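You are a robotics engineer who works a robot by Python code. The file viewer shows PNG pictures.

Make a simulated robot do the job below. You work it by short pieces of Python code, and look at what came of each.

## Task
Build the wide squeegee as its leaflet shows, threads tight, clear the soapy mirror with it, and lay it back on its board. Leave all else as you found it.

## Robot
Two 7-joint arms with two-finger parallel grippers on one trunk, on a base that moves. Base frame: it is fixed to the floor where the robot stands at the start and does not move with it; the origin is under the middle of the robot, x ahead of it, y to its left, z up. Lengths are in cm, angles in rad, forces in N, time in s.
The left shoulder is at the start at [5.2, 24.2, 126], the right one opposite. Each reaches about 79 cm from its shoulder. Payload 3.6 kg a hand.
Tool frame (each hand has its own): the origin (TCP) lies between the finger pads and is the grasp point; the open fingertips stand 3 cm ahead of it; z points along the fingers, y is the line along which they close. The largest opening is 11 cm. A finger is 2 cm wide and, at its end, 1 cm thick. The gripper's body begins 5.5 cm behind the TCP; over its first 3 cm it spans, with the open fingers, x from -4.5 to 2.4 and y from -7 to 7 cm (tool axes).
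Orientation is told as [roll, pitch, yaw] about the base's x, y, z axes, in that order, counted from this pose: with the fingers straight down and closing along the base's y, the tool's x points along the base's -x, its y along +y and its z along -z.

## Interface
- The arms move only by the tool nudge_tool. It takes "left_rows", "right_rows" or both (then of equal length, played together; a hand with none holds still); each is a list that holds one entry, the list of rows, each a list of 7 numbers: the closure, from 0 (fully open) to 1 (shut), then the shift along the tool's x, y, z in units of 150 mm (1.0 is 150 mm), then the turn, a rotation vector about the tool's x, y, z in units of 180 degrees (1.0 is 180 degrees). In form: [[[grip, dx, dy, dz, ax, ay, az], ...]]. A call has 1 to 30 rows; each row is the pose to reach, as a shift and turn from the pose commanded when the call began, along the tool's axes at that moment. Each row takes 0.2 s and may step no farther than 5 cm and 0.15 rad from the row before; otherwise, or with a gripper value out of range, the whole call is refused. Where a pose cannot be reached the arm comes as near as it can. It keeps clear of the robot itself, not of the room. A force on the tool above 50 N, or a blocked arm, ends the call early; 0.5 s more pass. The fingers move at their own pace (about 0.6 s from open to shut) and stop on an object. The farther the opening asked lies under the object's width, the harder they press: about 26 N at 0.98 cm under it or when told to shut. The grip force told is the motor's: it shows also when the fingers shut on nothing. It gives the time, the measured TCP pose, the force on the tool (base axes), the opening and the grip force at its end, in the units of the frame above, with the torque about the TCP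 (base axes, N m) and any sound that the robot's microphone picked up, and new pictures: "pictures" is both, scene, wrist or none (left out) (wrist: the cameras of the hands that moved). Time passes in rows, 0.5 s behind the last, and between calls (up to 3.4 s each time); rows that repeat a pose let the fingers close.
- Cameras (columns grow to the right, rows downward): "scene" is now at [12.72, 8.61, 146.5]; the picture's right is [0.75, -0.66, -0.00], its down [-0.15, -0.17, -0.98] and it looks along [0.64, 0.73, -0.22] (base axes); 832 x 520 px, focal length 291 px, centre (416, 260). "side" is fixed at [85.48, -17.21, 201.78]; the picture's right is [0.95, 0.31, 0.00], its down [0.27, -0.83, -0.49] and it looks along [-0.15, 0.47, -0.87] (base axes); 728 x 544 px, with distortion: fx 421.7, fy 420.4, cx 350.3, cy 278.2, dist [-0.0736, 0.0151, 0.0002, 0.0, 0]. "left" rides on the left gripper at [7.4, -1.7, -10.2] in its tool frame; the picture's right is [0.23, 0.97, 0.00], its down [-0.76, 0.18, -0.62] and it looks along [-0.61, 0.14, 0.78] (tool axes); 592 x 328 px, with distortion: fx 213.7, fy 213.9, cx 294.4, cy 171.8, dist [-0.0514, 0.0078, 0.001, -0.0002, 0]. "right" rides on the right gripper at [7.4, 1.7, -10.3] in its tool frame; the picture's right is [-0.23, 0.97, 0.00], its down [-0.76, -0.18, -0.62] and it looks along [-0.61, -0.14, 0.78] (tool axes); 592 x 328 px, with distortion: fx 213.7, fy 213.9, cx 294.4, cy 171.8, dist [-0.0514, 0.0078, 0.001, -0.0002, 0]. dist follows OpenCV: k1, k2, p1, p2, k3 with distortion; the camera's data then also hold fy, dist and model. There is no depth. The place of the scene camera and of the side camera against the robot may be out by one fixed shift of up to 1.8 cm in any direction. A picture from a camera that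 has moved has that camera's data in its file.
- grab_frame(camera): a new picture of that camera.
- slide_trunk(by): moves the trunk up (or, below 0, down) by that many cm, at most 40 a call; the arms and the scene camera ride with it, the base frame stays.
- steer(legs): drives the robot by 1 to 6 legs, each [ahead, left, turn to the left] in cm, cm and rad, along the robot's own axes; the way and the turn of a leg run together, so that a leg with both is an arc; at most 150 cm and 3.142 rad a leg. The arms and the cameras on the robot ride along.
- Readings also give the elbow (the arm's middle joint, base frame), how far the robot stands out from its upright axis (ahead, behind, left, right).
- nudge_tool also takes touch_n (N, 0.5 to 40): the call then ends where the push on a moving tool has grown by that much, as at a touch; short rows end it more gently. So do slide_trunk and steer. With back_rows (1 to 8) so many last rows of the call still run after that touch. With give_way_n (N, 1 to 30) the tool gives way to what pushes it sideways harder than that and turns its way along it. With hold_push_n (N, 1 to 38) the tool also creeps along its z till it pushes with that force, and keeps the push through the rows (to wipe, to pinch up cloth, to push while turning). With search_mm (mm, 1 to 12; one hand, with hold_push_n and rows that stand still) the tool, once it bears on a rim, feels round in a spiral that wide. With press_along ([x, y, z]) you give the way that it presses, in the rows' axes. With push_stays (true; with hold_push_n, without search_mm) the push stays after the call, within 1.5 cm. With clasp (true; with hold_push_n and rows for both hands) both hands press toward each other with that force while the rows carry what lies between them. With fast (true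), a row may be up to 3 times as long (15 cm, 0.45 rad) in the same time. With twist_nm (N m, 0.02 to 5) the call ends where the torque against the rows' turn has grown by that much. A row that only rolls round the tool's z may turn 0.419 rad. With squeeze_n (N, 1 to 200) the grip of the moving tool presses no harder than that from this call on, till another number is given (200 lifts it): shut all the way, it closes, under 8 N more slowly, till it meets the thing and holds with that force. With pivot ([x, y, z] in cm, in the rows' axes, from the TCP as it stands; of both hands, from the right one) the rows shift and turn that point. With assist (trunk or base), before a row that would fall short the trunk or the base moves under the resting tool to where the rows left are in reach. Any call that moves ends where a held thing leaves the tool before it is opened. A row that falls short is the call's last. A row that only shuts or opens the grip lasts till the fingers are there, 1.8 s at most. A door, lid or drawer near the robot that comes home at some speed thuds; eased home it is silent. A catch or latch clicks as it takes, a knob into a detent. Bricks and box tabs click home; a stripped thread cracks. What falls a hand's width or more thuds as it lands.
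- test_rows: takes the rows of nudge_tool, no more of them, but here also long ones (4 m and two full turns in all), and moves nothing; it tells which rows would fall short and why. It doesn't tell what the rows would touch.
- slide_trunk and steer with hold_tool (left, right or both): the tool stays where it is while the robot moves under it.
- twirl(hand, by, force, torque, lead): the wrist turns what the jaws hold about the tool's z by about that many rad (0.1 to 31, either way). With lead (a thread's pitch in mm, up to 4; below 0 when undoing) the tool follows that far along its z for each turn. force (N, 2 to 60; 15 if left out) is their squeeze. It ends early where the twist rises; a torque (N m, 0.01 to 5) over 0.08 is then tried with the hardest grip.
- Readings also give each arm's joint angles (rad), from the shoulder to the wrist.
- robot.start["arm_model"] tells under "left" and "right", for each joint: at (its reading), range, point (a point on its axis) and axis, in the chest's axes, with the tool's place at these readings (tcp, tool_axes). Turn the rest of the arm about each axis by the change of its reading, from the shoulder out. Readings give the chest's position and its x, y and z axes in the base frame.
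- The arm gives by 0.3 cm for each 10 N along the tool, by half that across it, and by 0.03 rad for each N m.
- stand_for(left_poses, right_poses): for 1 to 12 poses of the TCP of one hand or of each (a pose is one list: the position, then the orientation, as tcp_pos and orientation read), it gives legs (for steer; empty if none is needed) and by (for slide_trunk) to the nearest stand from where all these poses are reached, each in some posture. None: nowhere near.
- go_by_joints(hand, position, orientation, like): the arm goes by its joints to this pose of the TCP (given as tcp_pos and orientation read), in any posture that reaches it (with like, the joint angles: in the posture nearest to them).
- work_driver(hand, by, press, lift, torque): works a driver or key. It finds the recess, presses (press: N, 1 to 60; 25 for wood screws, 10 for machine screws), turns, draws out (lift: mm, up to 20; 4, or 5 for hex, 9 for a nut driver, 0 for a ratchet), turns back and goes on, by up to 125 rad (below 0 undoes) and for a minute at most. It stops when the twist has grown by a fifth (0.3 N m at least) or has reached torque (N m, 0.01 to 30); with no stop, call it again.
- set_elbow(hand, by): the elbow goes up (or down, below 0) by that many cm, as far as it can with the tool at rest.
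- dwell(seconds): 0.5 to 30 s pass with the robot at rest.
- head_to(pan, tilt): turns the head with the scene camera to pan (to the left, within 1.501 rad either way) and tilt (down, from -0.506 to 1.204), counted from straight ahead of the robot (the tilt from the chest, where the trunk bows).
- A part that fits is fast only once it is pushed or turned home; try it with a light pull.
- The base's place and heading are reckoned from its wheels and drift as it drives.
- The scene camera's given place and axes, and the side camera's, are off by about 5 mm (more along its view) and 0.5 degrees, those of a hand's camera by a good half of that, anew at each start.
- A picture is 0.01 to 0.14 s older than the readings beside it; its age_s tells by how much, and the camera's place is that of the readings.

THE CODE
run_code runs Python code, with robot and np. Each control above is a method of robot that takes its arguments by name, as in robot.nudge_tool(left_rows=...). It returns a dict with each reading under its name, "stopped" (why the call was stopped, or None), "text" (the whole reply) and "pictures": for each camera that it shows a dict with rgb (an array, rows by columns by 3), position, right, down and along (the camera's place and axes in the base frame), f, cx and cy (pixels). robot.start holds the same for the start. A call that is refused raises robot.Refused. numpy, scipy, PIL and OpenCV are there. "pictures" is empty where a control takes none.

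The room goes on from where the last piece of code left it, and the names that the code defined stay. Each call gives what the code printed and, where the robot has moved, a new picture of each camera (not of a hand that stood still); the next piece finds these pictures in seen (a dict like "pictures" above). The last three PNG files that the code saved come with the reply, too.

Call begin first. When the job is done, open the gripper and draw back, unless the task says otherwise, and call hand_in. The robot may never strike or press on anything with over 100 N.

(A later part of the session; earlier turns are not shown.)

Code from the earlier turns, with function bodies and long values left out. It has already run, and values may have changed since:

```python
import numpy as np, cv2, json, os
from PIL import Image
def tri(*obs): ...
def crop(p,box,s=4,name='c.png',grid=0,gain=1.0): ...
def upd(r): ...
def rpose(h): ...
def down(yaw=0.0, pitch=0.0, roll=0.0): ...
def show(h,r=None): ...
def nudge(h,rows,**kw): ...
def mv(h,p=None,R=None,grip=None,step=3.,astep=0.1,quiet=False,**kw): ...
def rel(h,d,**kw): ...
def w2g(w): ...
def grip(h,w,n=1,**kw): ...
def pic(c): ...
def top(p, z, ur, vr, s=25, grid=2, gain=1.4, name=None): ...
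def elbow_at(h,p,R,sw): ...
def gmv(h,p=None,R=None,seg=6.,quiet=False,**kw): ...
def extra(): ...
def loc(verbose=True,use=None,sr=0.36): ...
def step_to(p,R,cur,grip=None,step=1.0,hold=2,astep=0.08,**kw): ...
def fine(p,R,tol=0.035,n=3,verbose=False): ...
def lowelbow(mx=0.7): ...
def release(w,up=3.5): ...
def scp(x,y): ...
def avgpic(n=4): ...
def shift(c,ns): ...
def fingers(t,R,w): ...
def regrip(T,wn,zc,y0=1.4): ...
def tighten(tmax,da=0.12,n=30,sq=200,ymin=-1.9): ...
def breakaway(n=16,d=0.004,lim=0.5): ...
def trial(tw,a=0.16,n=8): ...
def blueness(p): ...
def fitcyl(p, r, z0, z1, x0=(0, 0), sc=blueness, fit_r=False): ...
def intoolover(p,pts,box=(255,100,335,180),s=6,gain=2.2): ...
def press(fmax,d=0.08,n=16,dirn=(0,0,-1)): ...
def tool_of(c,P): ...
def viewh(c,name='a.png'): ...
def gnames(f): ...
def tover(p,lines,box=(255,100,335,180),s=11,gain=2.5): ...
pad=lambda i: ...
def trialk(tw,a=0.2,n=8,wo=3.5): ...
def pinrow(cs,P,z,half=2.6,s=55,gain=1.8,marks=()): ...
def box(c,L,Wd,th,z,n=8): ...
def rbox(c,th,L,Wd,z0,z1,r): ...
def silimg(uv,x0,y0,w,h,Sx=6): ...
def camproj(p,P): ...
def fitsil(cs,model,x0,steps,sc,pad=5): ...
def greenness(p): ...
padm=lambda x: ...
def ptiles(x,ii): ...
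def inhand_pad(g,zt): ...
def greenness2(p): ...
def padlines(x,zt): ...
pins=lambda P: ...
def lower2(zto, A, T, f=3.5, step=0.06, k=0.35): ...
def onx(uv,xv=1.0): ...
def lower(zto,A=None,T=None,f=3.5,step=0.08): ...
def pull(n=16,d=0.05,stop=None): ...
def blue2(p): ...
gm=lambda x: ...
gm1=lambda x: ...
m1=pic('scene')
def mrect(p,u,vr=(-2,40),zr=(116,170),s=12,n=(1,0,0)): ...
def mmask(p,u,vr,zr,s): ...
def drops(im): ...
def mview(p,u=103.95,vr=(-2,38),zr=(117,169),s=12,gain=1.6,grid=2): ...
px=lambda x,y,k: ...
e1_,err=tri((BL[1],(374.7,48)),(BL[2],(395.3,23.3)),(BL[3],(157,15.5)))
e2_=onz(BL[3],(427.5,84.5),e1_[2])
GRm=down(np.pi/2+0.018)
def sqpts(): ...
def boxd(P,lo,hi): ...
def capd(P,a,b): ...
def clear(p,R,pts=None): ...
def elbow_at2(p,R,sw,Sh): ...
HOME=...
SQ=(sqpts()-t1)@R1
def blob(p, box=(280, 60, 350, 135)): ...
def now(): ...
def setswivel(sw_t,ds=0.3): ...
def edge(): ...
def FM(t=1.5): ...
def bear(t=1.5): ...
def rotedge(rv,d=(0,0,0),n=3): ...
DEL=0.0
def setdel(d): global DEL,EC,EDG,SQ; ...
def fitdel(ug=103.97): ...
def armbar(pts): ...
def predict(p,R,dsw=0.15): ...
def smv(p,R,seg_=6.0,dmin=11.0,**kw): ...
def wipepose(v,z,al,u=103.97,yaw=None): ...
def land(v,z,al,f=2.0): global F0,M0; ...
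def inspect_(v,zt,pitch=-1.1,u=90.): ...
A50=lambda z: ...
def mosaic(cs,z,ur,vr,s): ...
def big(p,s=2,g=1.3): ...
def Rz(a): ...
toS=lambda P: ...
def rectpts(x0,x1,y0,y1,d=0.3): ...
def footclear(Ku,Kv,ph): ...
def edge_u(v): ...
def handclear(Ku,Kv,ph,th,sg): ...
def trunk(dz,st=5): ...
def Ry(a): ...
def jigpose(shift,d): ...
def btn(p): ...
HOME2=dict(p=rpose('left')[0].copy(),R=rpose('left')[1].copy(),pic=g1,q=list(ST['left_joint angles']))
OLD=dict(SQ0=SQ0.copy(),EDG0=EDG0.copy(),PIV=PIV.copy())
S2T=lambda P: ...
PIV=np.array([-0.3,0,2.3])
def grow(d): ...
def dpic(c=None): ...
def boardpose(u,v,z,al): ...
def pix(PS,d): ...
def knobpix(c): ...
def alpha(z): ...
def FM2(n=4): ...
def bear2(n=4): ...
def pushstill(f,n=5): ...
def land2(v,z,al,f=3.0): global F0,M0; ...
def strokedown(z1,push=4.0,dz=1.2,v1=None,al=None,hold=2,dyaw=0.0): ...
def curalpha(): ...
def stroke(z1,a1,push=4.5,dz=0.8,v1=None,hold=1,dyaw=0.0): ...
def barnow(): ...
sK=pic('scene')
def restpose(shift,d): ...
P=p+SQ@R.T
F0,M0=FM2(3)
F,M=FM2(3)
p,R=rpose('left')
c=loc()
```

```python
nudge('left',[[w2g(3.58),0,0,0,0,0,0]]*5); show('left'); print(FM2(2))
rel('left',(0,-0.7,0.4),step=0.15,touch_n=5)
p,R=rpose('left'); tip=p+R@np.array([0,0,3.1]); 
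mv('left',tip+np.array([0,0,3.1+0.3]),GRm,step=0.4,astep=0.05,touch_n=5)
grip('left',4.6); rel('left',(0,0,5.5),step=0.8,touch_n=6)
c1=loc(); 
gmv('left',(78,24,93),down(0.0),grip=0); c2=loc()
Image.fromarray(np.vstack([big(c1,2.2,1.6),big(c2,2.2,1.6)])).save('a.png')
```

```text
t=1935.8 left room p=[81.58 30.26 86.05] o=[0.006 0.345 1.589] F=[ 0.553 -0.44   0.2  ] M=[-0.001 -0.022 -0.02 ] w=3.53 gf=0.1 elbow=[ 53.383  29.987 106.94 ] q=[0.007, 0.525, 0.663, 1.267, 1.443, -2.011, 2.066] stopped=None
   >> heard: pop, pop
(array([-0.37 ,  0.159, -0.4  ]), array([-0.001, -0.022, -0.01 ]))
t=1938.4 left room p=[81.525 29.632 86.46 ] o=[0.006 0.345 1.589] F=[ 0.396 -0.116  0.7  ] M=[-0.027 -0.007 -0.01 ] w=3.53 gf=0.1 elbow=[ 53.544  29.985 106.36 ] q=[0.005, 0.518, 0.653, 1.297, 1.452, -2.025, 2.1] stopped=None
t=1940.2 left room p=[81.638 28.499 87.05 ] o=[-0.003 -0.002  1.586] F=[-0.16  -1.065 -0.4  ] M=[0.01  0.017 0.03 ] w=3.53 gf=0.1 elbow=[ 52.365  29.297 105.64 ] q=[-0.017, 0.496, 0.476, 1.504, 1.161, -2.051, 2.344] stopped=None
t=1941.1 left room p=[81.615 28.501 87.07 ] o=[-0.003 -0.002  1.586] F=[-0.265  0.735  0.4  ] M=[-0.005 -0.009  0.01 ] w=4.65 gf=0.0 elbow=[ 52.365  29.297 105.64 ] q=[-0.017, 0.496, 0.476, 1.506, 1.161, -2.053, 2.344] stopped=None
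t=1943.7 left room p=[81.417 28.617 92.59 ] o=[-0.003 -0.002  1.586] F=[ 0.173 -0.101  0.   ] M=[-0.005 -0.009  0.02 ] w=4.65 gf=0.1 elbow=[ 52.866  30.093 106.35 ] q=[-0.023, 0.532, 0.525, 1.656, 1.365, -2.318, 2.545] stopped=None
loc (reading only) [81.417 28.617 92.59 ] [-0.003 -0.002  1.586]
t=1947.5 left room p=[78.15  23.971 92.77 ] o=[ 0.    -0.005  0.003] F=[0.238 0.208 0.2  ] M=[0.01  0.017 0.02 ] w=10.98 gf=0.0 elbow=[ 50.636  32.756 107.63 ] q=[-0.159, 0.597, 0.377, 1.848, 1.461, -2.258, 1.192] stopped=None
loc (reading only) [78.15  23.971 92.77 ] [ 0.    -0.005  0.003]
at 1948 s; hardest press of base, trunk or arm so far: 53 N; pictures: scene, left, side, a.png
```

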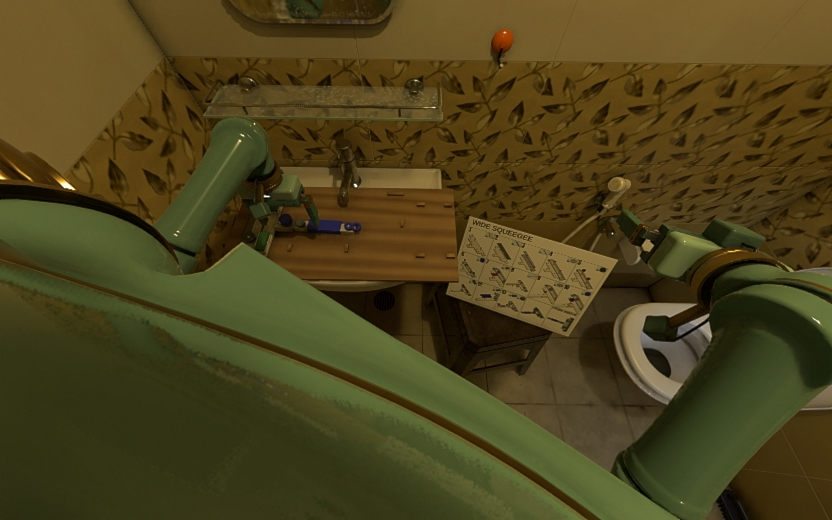

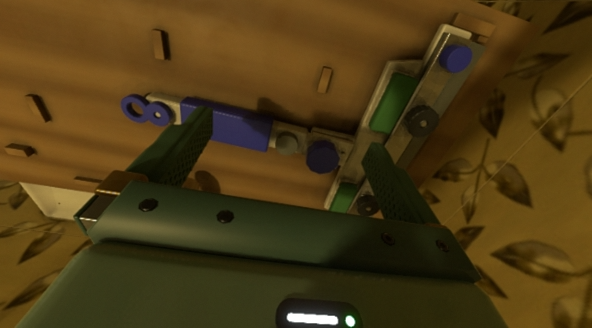

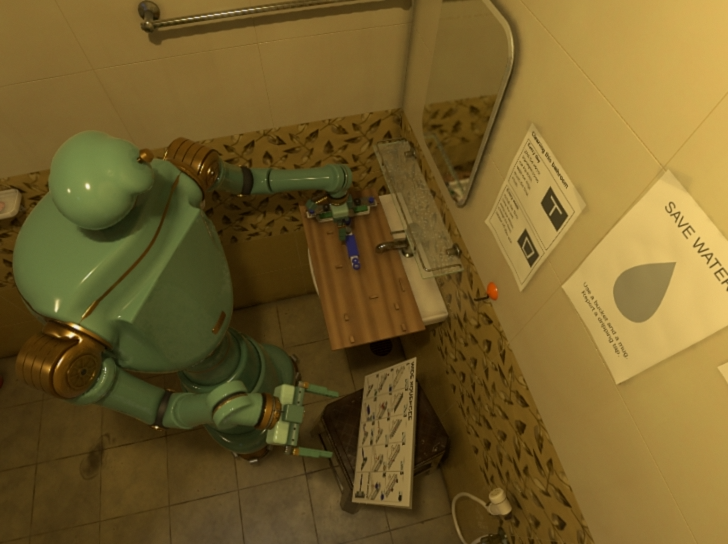

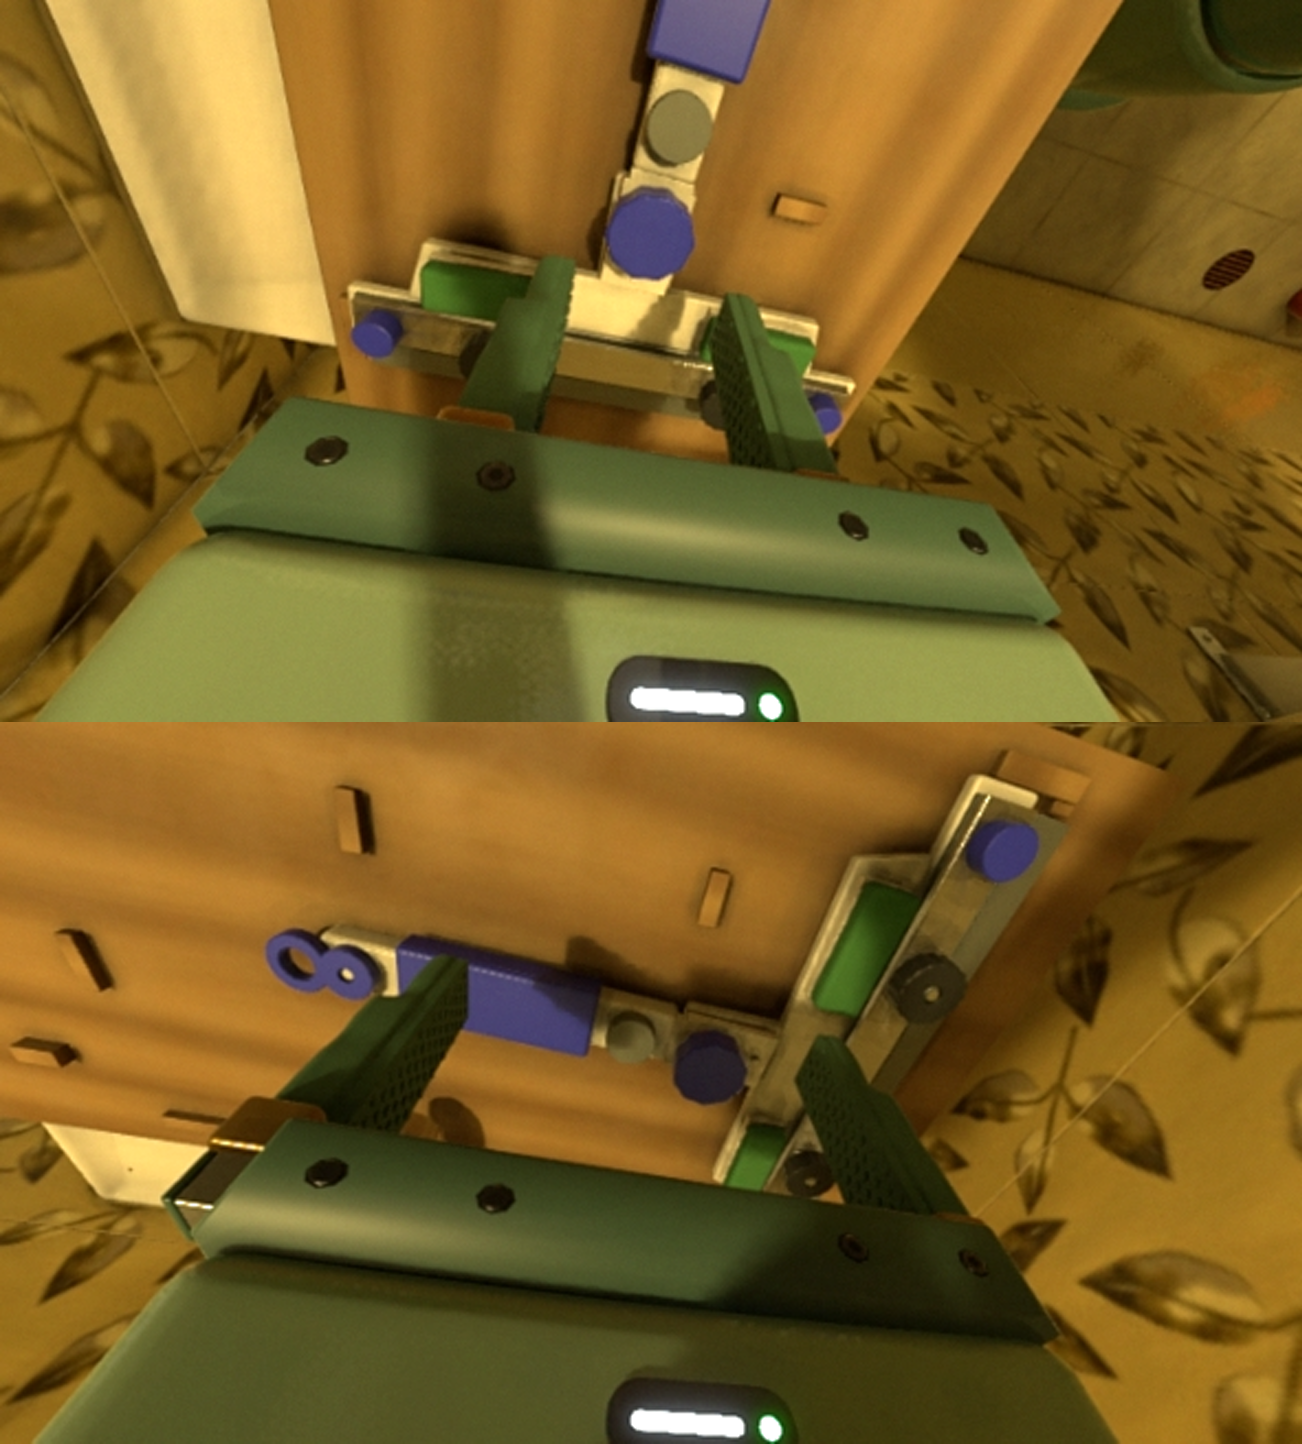

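```python
print(tri((c1,(651/2.2,232/2.2)),(c2,(710/2.2,(1069-722)/2.2))))
V=[]
for p,R in [((77,30,90.5),down(0.0)),((86,30,90.5),down(0.0)),((76,34,91),GRm),((87,34,91),GRm)]:
    gmv('left',(p[0],p[1],92),R,quiet=True); gmv('left',p,R,quiet=True); V.append(loc(False))
Image.fromarray(np.vstack([np.hstack([big(V[0],1.6,1.7),big(V[1],1.6,1.7)]),np.hstack([big(V[2],1.6,1.7),big(V[3],1.6,1.7)])])).save('a.png')
gmv('left',(82,30,93),GRm)
```

```text
(array([81.457, 27.561, 86.463]), [0.08, 0.08])
t=1958.3 left room p=[82.037 29.853 92.87 ] o=[-0.005 -0.002  1.582] F=[0.663 0.539 0.3  ] M=[-0.004  0.014  0.   ] w=10.98 gf=0.1 elbow=[ 53.932  27.857 105.67 ] q=[0.047, 0.468, 0.621, 1.625, 1.306, -2.4, 2.464] stopped=None
at 1958 s; hardest press of base, trunk or arm so far: 53 N; pictures: scene, left, side, a.png
```

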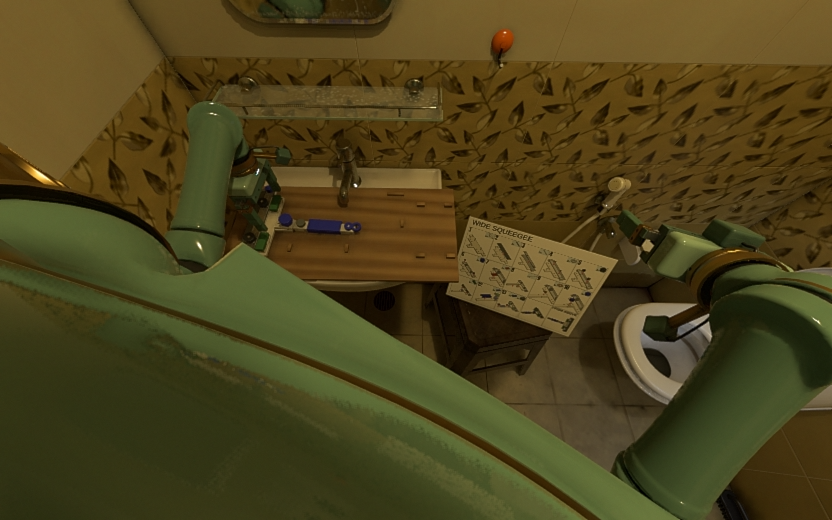

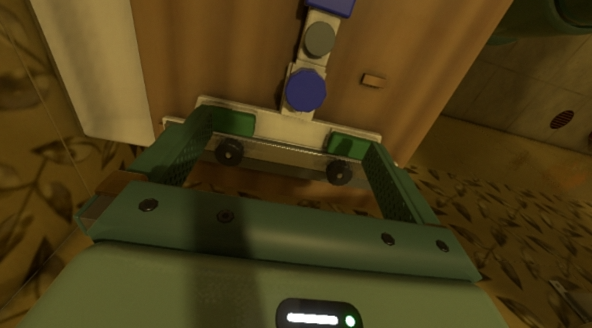

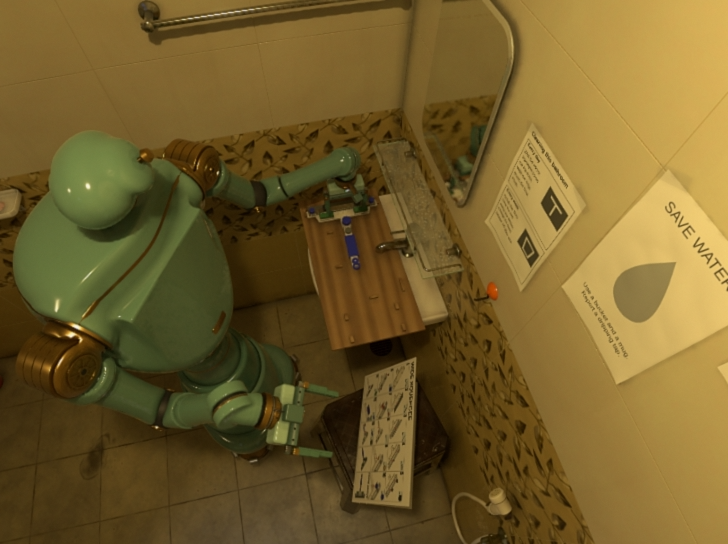

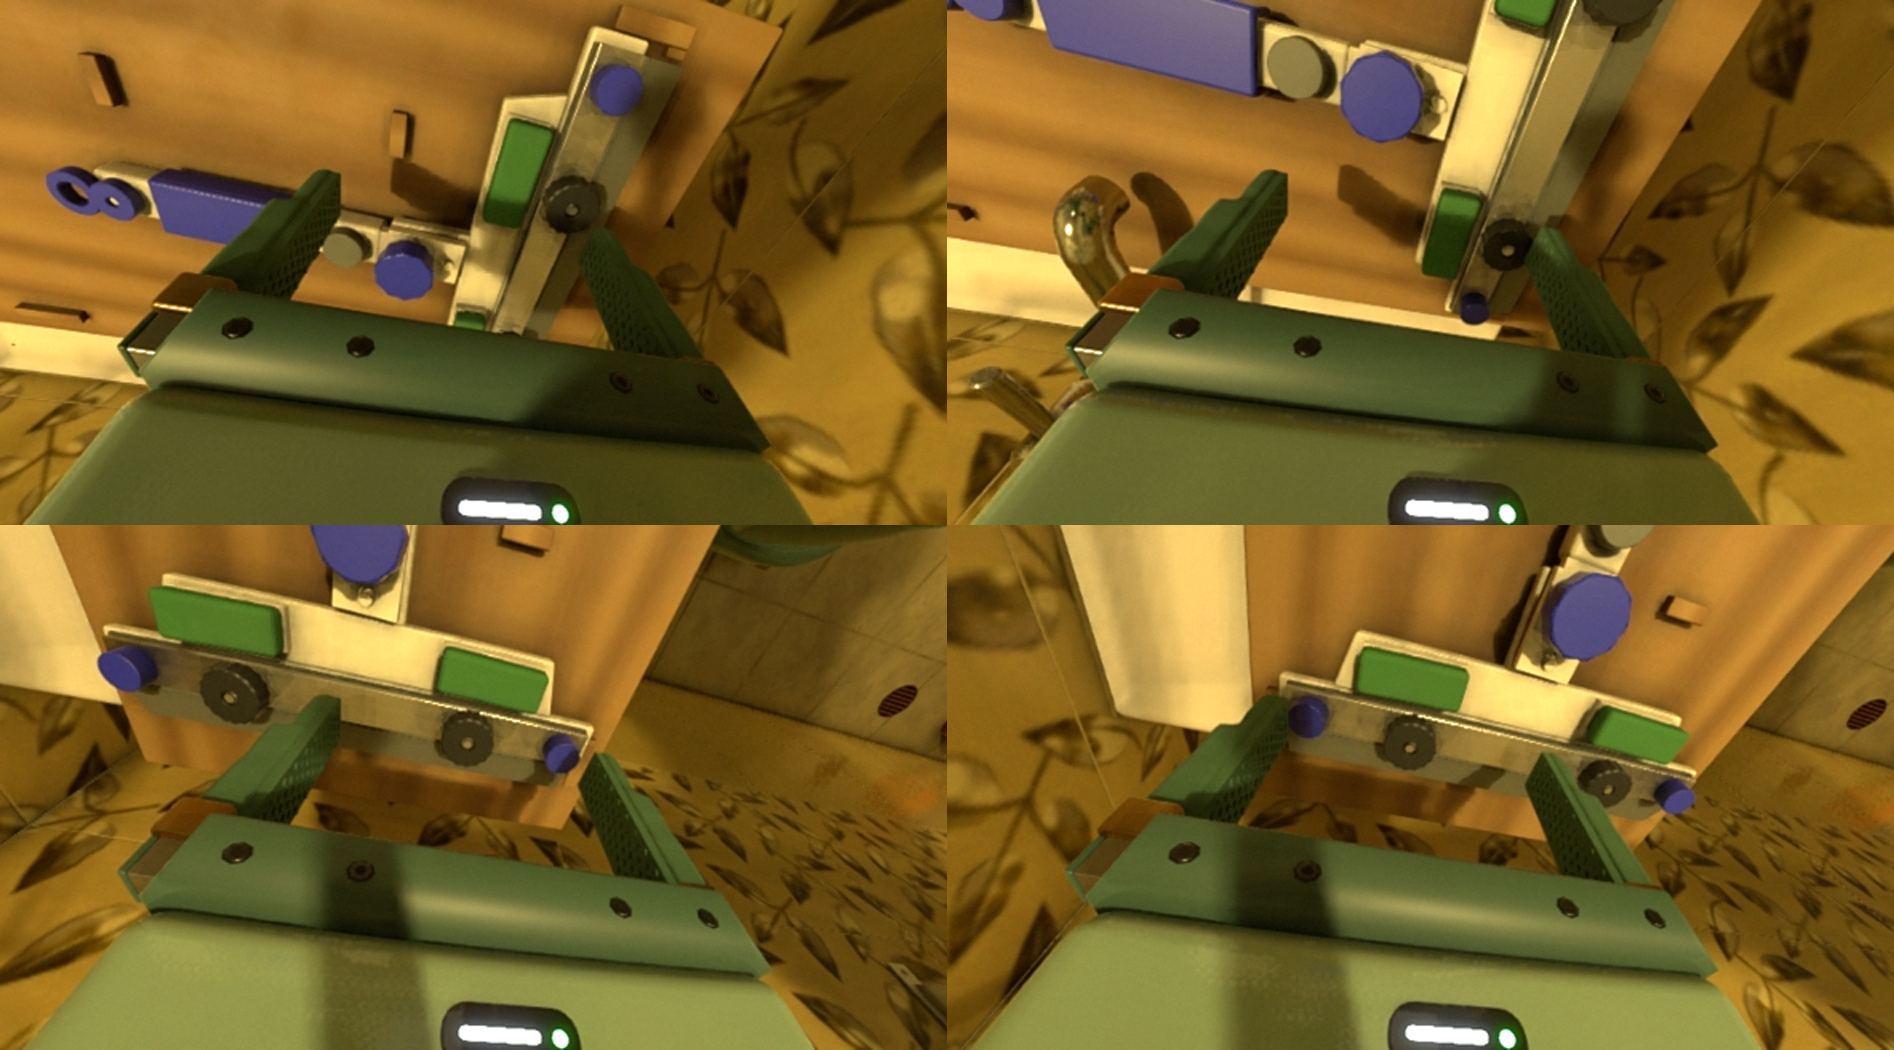

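```python
gmv('left',(81.55,27.85,91.5),GRm,grip=w2g(4.3))
c=fine((81.55,27.85,88.8),GRm,tol=0.08,n=2)
step_to(np.array([81.55,27.85,86.45]),GRm,c['tcp'],step=0.25,touch_n=5); show('left')
g0=loc()
Image.fromarray(np.vstack([crop(x,(200,40,400,200),4,None,gain=2.0,grid=20) for x in (HOME['pic'],g0)])).save('a.png')
```

```text
t=1959.1 left room p=[81.547 27.811 91.5  ] o=[ 0.006 -0.001  1.592] F=[-0.202 -0.345 -0.5  ] M=[ 0.045 -0.003  0.01 ] w=4.26 gf=0.0 elbow=[ 53.242  26.917 104.95 ] q=[0.049, 0.429, 0.576, 1.635, 1.26, -2.37, 2.489] stopped=None
fine [81.539 27.955 88.95 ] [-0.001 -0.002  1.584] err [ 0.011 -0.105 -0.15 ] [-0.002  0.001  0.005]
t=1964.0 left room p=[81.581 27.71  86.33 ] o=[0.002 0.004 1.59 ] F=[ 0.533 -0.08   0.4  ] M=[ 0.029 -0.029  0.   ] w=4.26 gf=0.0 elbow=[ 52.612  26.95  104.8  ] q=[0.03, 0.426, 0.524, 1.489, 1.086, -2.075, 2.299] stopped=None
loc (reading only) [81.581 27.71  86.33 ] [0.002 0.004 1.59 ]
at 1964 s; hardest press of base, trunk or arm so far: 53 N; pictures: scene, left, side, a.png
```

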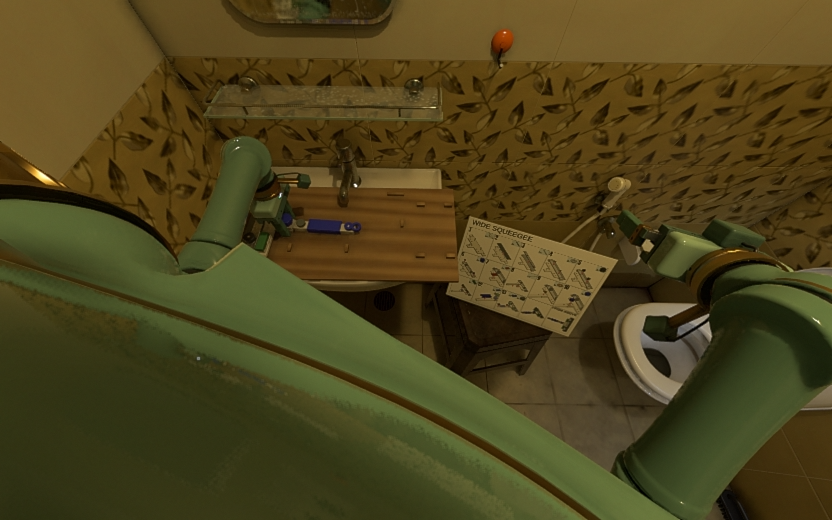

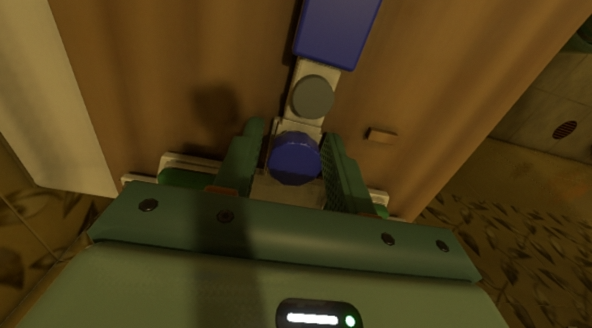

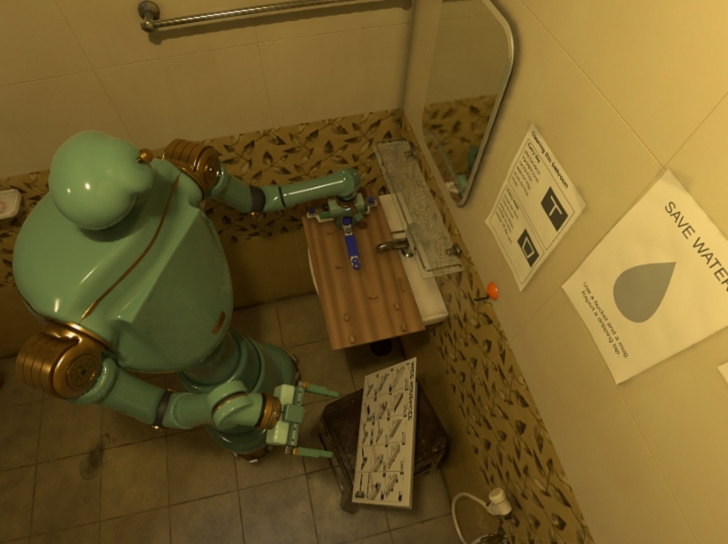

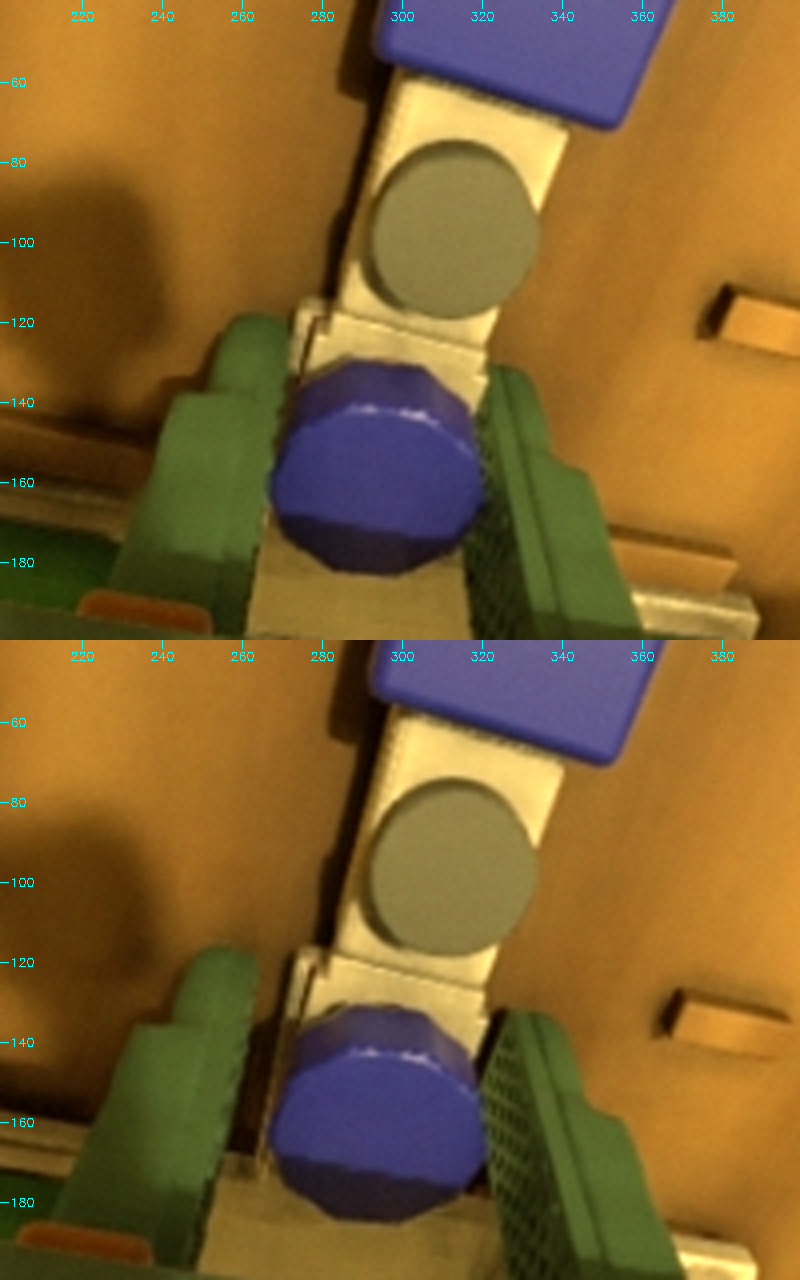

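```python
def ex():
    if extra(): print('  >>',extra()[:150])
grip('left',0,squeeze_n=8); grip('left',0,squeeze_n=200)
rel('left',(0,0,1.0),step=0.15)
SQ0,EDG0,PIV=OLD['SQ0'].copy(),OLD['EDG0'].copy(),OLD['PIV'].copy(); NEW=dict(SQ0=S2T(toS(sqpts())),EDG0=S2T(toS(np.array([e1_,e2_]))),PIV=np.array([-0.3,0,2.3])); setdel(0.022)
p,R=jigpose((0,0.2,1.2),DEL); c=fine(p,R,tol=0.08,n=2)
F0,M0=FM2(2)
Image.fromarray(big(c,2.5,1.6)).save('a.png')
r=rel('left',(0,0,-1.5),step=0.06,touch_n=3.5)
F,M=FM2(2); p,R=rpose('left'); print('dF',(F-F0).round(1),'dM',(M-M0).round(2),'pivot lift',(p+R@PIV-HOME['p']-HOME['R']@PIV).round(2))
c=loc(); Image.fromarray(big(c,2.5,1.6)).save('b.png')
```

```text
t=1965.2 left room p=[81.63  27.774 86.46 ] o=[0.003 0.004 1.59 ] F=[-0.714 -0.625  1.5  ] M=[-0.035  0.079 -0.02 ] w=3.2 gf=7.7 elbow=[ 52.612  26.95  104.8  ] q=[0.03, 0.426, 0.524, 1.491, 1.087, -2.08, 2.302] stopped=None
t=1965.7 left room p=[81.63  27.774 86.46 ] o=[0.003 0.004 1.59 ] F=[-1.086  0.52   2.5  ] M=[ 0.045 -0.061  0.02 ] w=3.12 gf=26.1 elbow=[ 52.612  26.95  104.8  ] q=[0.031, 0.426, 0.524, 1.491, 1.087, -2.08, 2.302] stopped=None
t=1967.4 left room p=[81.676 27.735 87.35 ] o=[0.003 0.005 1.59 ] F=[ 0.431 -0.253 -3.7  ] M=[-0.093  0.02  -0.03 ] w=3.12 gf=24.8 elbow=[ 52.805  26.686 104.78 ] q=[0.031, 0.426, 0.538, 1.518, 1.119, -2.131, 2.328] stopped=None
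fine [81.525 29.376 87.23 ] [-0.006  0.019  1.588] err [ 0.153  0.091 -0.02 ] [0.001 0.    0.005]
t=1974.2 left room p=[81.601 29.564 86.32 ] o=[-0.002  0.014  1.588] F=[ 0.295 -0.288 -2.1  ] M=[-0.058 -0.001  0.   ] w=3.12 gf=25.7 elbow=[ 52.53   27.798 105.26 ] q=[0.012, 0.445, 0.56, 1.468, 1.108, -2.059, 2.25] stopped=stopped in row 18 (left hand): the force on the tool changed by as much as was asked; the commanded pose now lies on the row's line, as far along as the tool got
   >> stopped in row 18 (left hand): the force on the tool changed by as much as was asked; the commanded pose now lies on the row's line, as far along as the tool got
dF [0.1 0.1 2. ] dM [0.09 0.11 0.01] pivot lift [-0.06  0.31  0.29]
loc (reading only) [81.614 29.568 86.3  ] [-0.006  0.015  1.587]
at 1975 s; hardest press of base, trunk or arm so far: 53 N; pictures: scene, left, side, a.png, b.png
```

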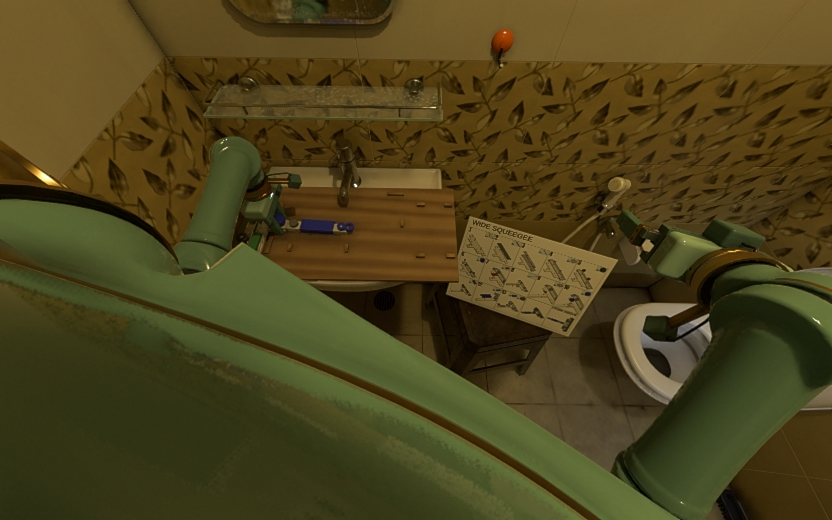

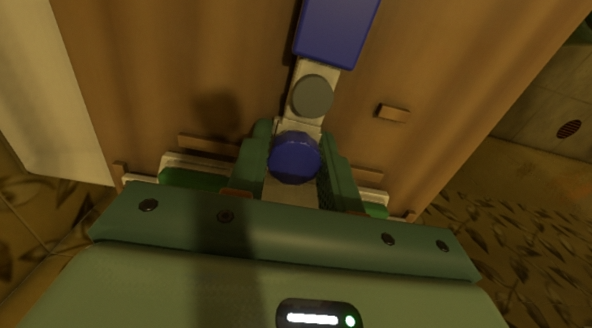

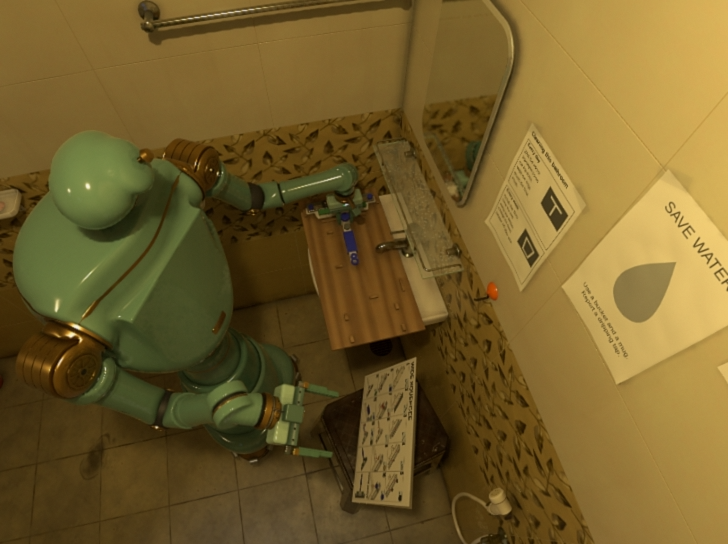

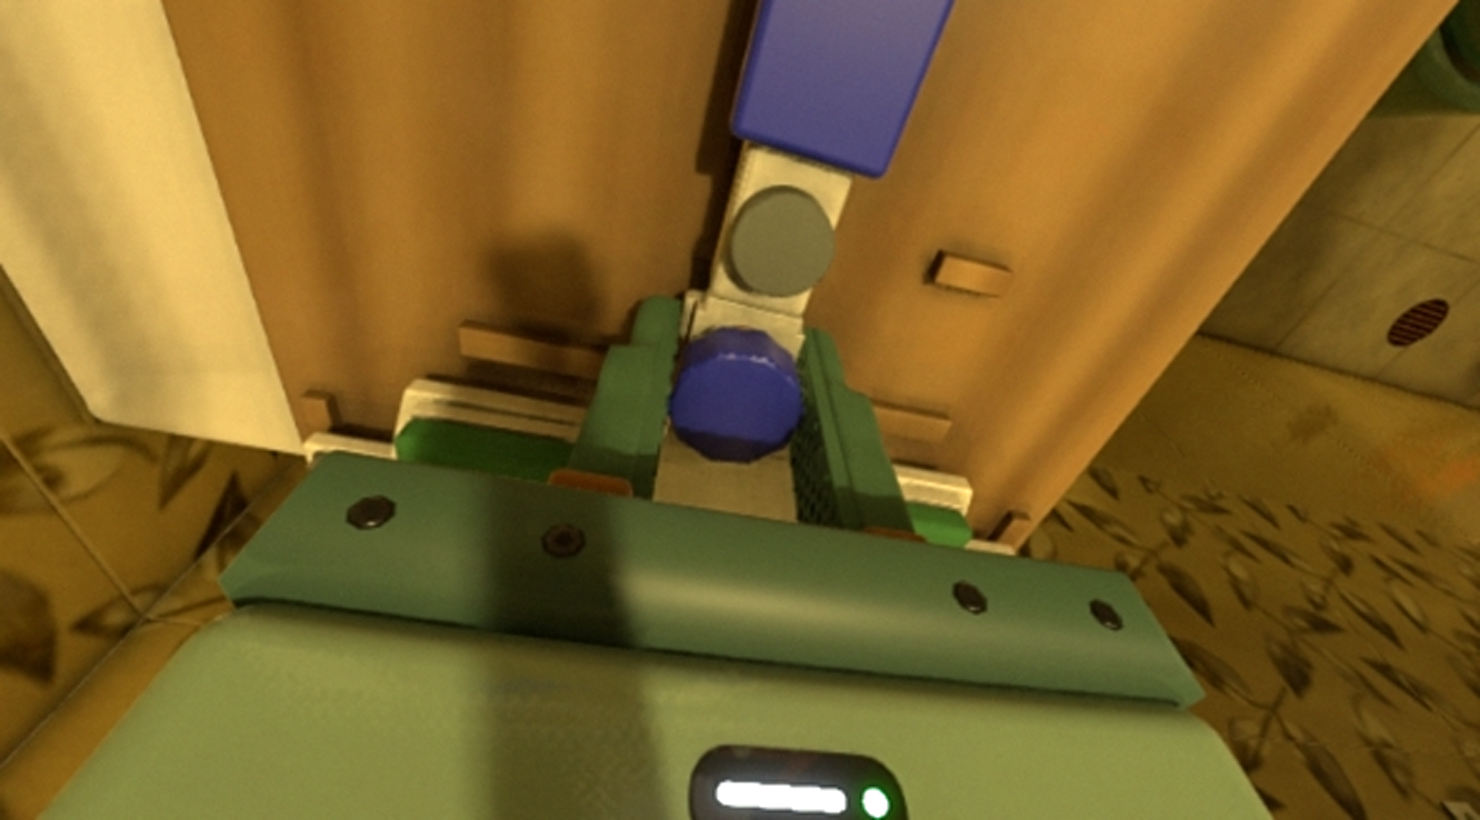

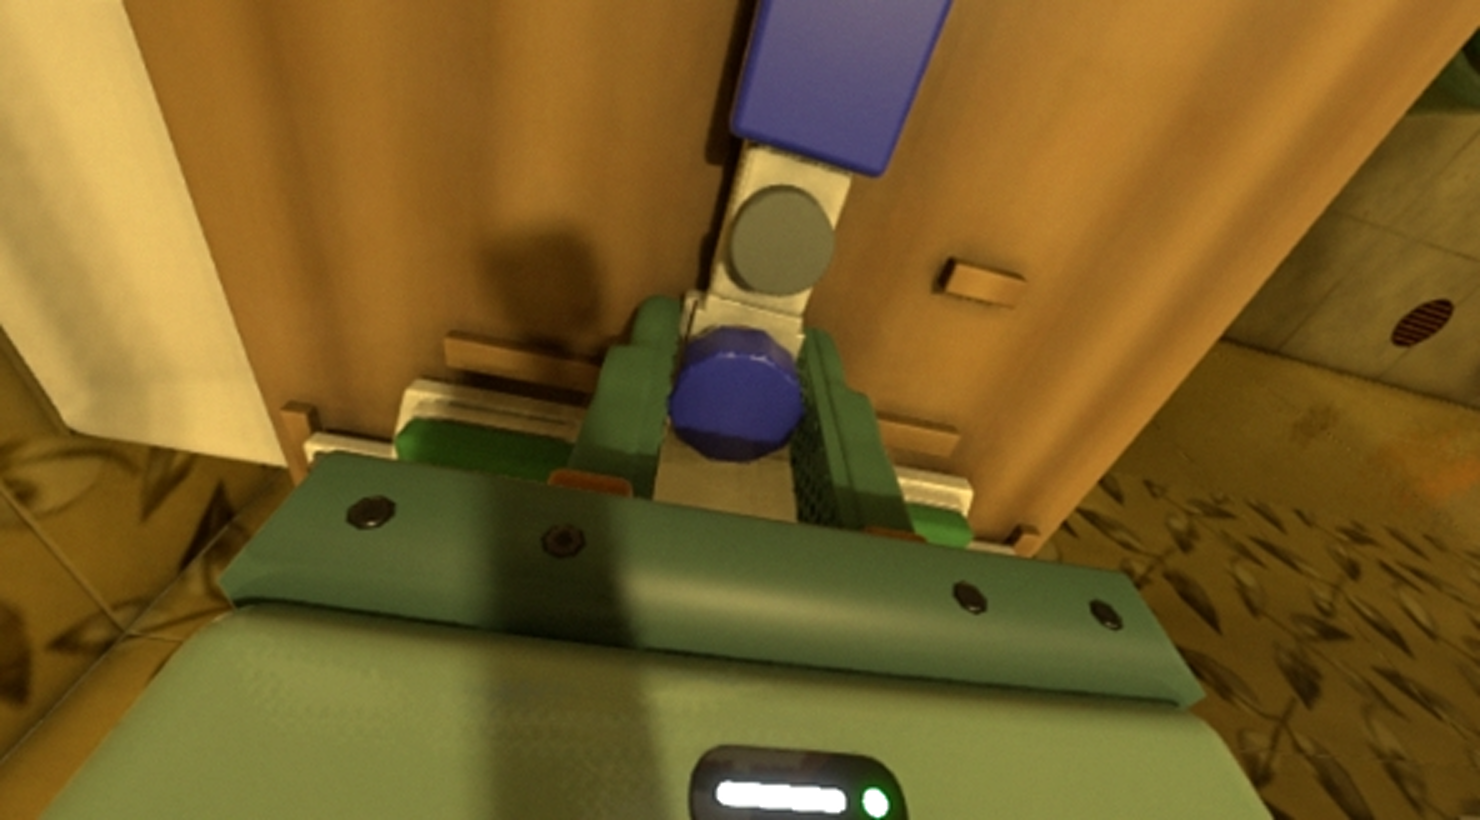

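```python
rel('left',(0,0,0.35),step=0.1,quiet=True)
p,R=jigpose((0.03,0.03,0.65),DEL); c=fine(p,R,tol=0.04,n=3)
r=rel('left',(0,0,-0.9),step=0.05,touch_n=3.5)
F,M=FM2(2); p,R=rpose('left'); print('dF',(F-F0).round(1),'dM',(M-M0).round(2),'pivot lift',(p+R@PIV-HOME['p']-HOME['R']@PIV).round(2))
c=loc(); Image.fromarray(np.vstack([crop(x,(100,100,440,240),4,None,gain=2.0,grid=20) for x in (HOME['pic'],c)])).save('a.png')
```

```text
fine [81.674 29.254 86.64 ] [-0.007  0.021  1.594] err [0.034 0.043 0.02 ] [ 0.003  0.001 -0.001]
t=1982.7 left room p=[81.701 29.123 85.99 ] o=[-0.008  0.025  1.595] F=[ 0.533 -0.08  -2.5  ] M=[-0.173  0.02  -0.01 ] w=3.12 gf=25.1 elbow=[ 52.576  27.481 105.01 ] q=[0.017, 0.44, 0.555, 1.457, 1.096, -2.037, 2.244] stopped=stopped in row 16 (left hand): the force on the tool changed by as much as was asked; the commanded pose now lies on the row's line, as far along as the tool got
   >> stopped in row 16 (left hand): the force on the tool changed by as much as was asked; the commanded pose now lies on the row's line, as far along as the tool got
dF [ 0.  -0.9  1.3] dM [-0.21 -0.05 -0.04] pivot lift [-0.03 -0.15 -0.03]
loc (reading only) [81.653 29.139 85.98 ] [-0.005  0.025  1.592]
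at 1984 s; hardest press of base, trunk or arm so far: 53 N; pictures: scene, left, side, a.png
```

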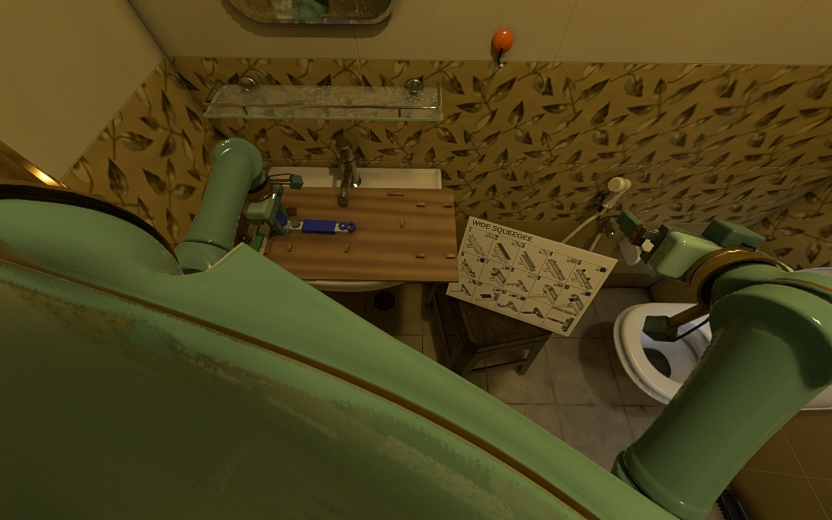

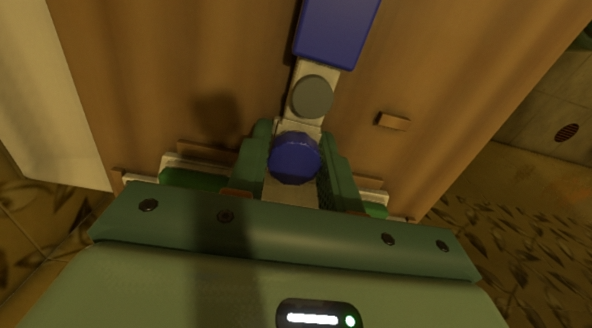

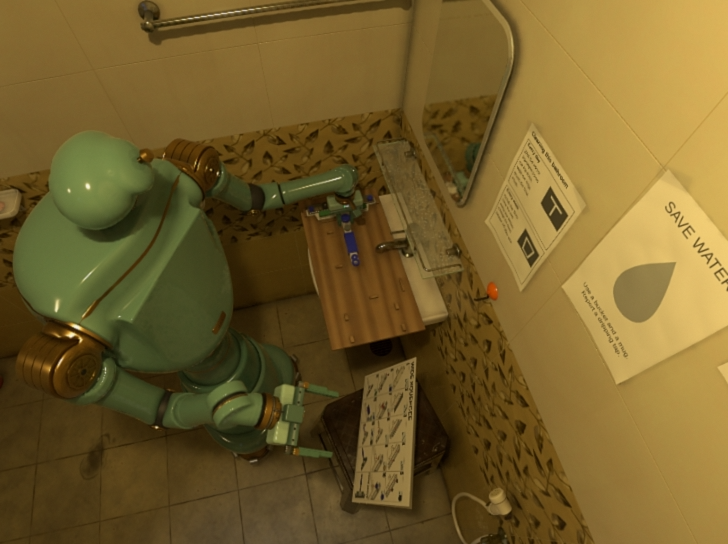

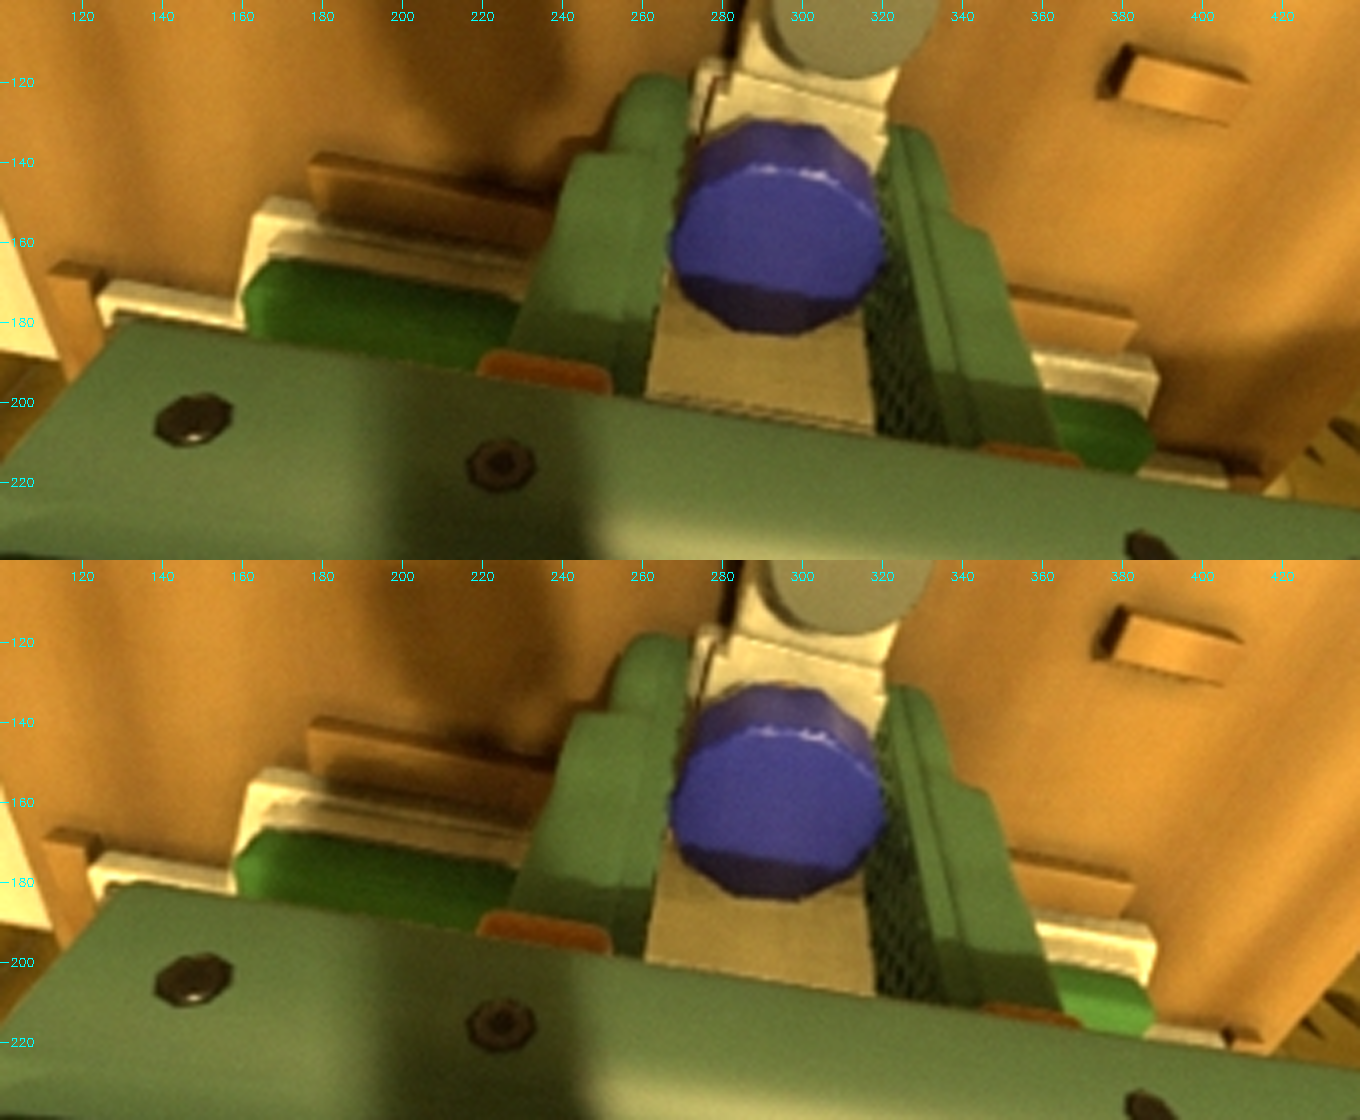

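```python
grip('left',0,squeeze_n=4); ex()
release(4.4,up=6); ex()
gmv('left',(81,33,93),GRm,grip=0); c1=loc()
gmv('left',(78,26,94),down(0.0)); c2=loc()
gmv('left',(83,24,94),down(0.0)); c3=loc()
Image.fromarray(np.vstack([np.hstack([top(p,85.3,(67,96),(28,41),s=30,grid=1,gain=1.7) for p in (c1,c2,c3)])])).save('a.png')
Image.fromarray(np.vstack([top(p,85.1,(76,88),(8,32),s=36,grid=1,gain=1.7) for p in (c2,c3)])).save('b.png')
```

```text
t=1984.4 left room p=[81.67  29.129 85.97 ] o=[0.    0.021 1.589] F=[-0.987 -0.696 -1.7  ] M=[-0.068 -0.018 -0.02 ] w=3.17 gf=6.2 elbow=[ 52.887  27.716 104.95 ] q=[0.019, 0.44, 0.553, 1.456, 1.096, -2.04, 2.246] stopped=None
t=1988.4 left room p=[80.708 32.649 92.96 ] o=[-0.004  0.003  1.59 ] F=[-0.015 -0.223 -0.5  ] M=[ 0.004 -0.014  0.02 ] w=10.98 gf=0.0 elbow=[ 52.392  29.641 105.97 ] q=[-0.012, 0.492, 0.689, 1.621, 1.337, -2.379, 2.412] stopped=None
loc (reading only) [80.708 32.649 92.96 ] [-0.004  0.003  1.59 ]
t=1992.0 left room p=[78.121 26.237 94.03 ] o=[0.002 0.    0.003] F=[ 0.175  1.288 -1.5  ] M=[0.037 0.024 0.01 ] w=10.98 gf=0.0 elbow=[ 50.422  32.035 106.97 ] q=[-0.145, 0.553, 0.487, 1.848, 1.506, -2.386, 1.168] stopped=None
loc [78.094 26.184 94.028] [0.002 0.    0.003] corr [-0.03 -0.05 -0.  ] n 2 med 0.58
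t=1992.8 left room p=[83.117 23.924 94.02 ] o=[0.002 0.004 0.003] F=[0.851 0.661 0.4  ] M=[0.041 0.011 0.02 ] w=10.98 gf=0.0 elbow=[ 55.48   29.431 107.53 ] q=[0.058, 0.581, 0.367, 1.663, 1.443, -2.363, 1.147] stopped=None
loc (reading only) [83.117 23.924 94.02 ] [0.002 0.004 0.003]
at 1993 s; hardest press of base, trunk or arm so far: 53 N; pictures: scene, left, side, a.png, b.png
```

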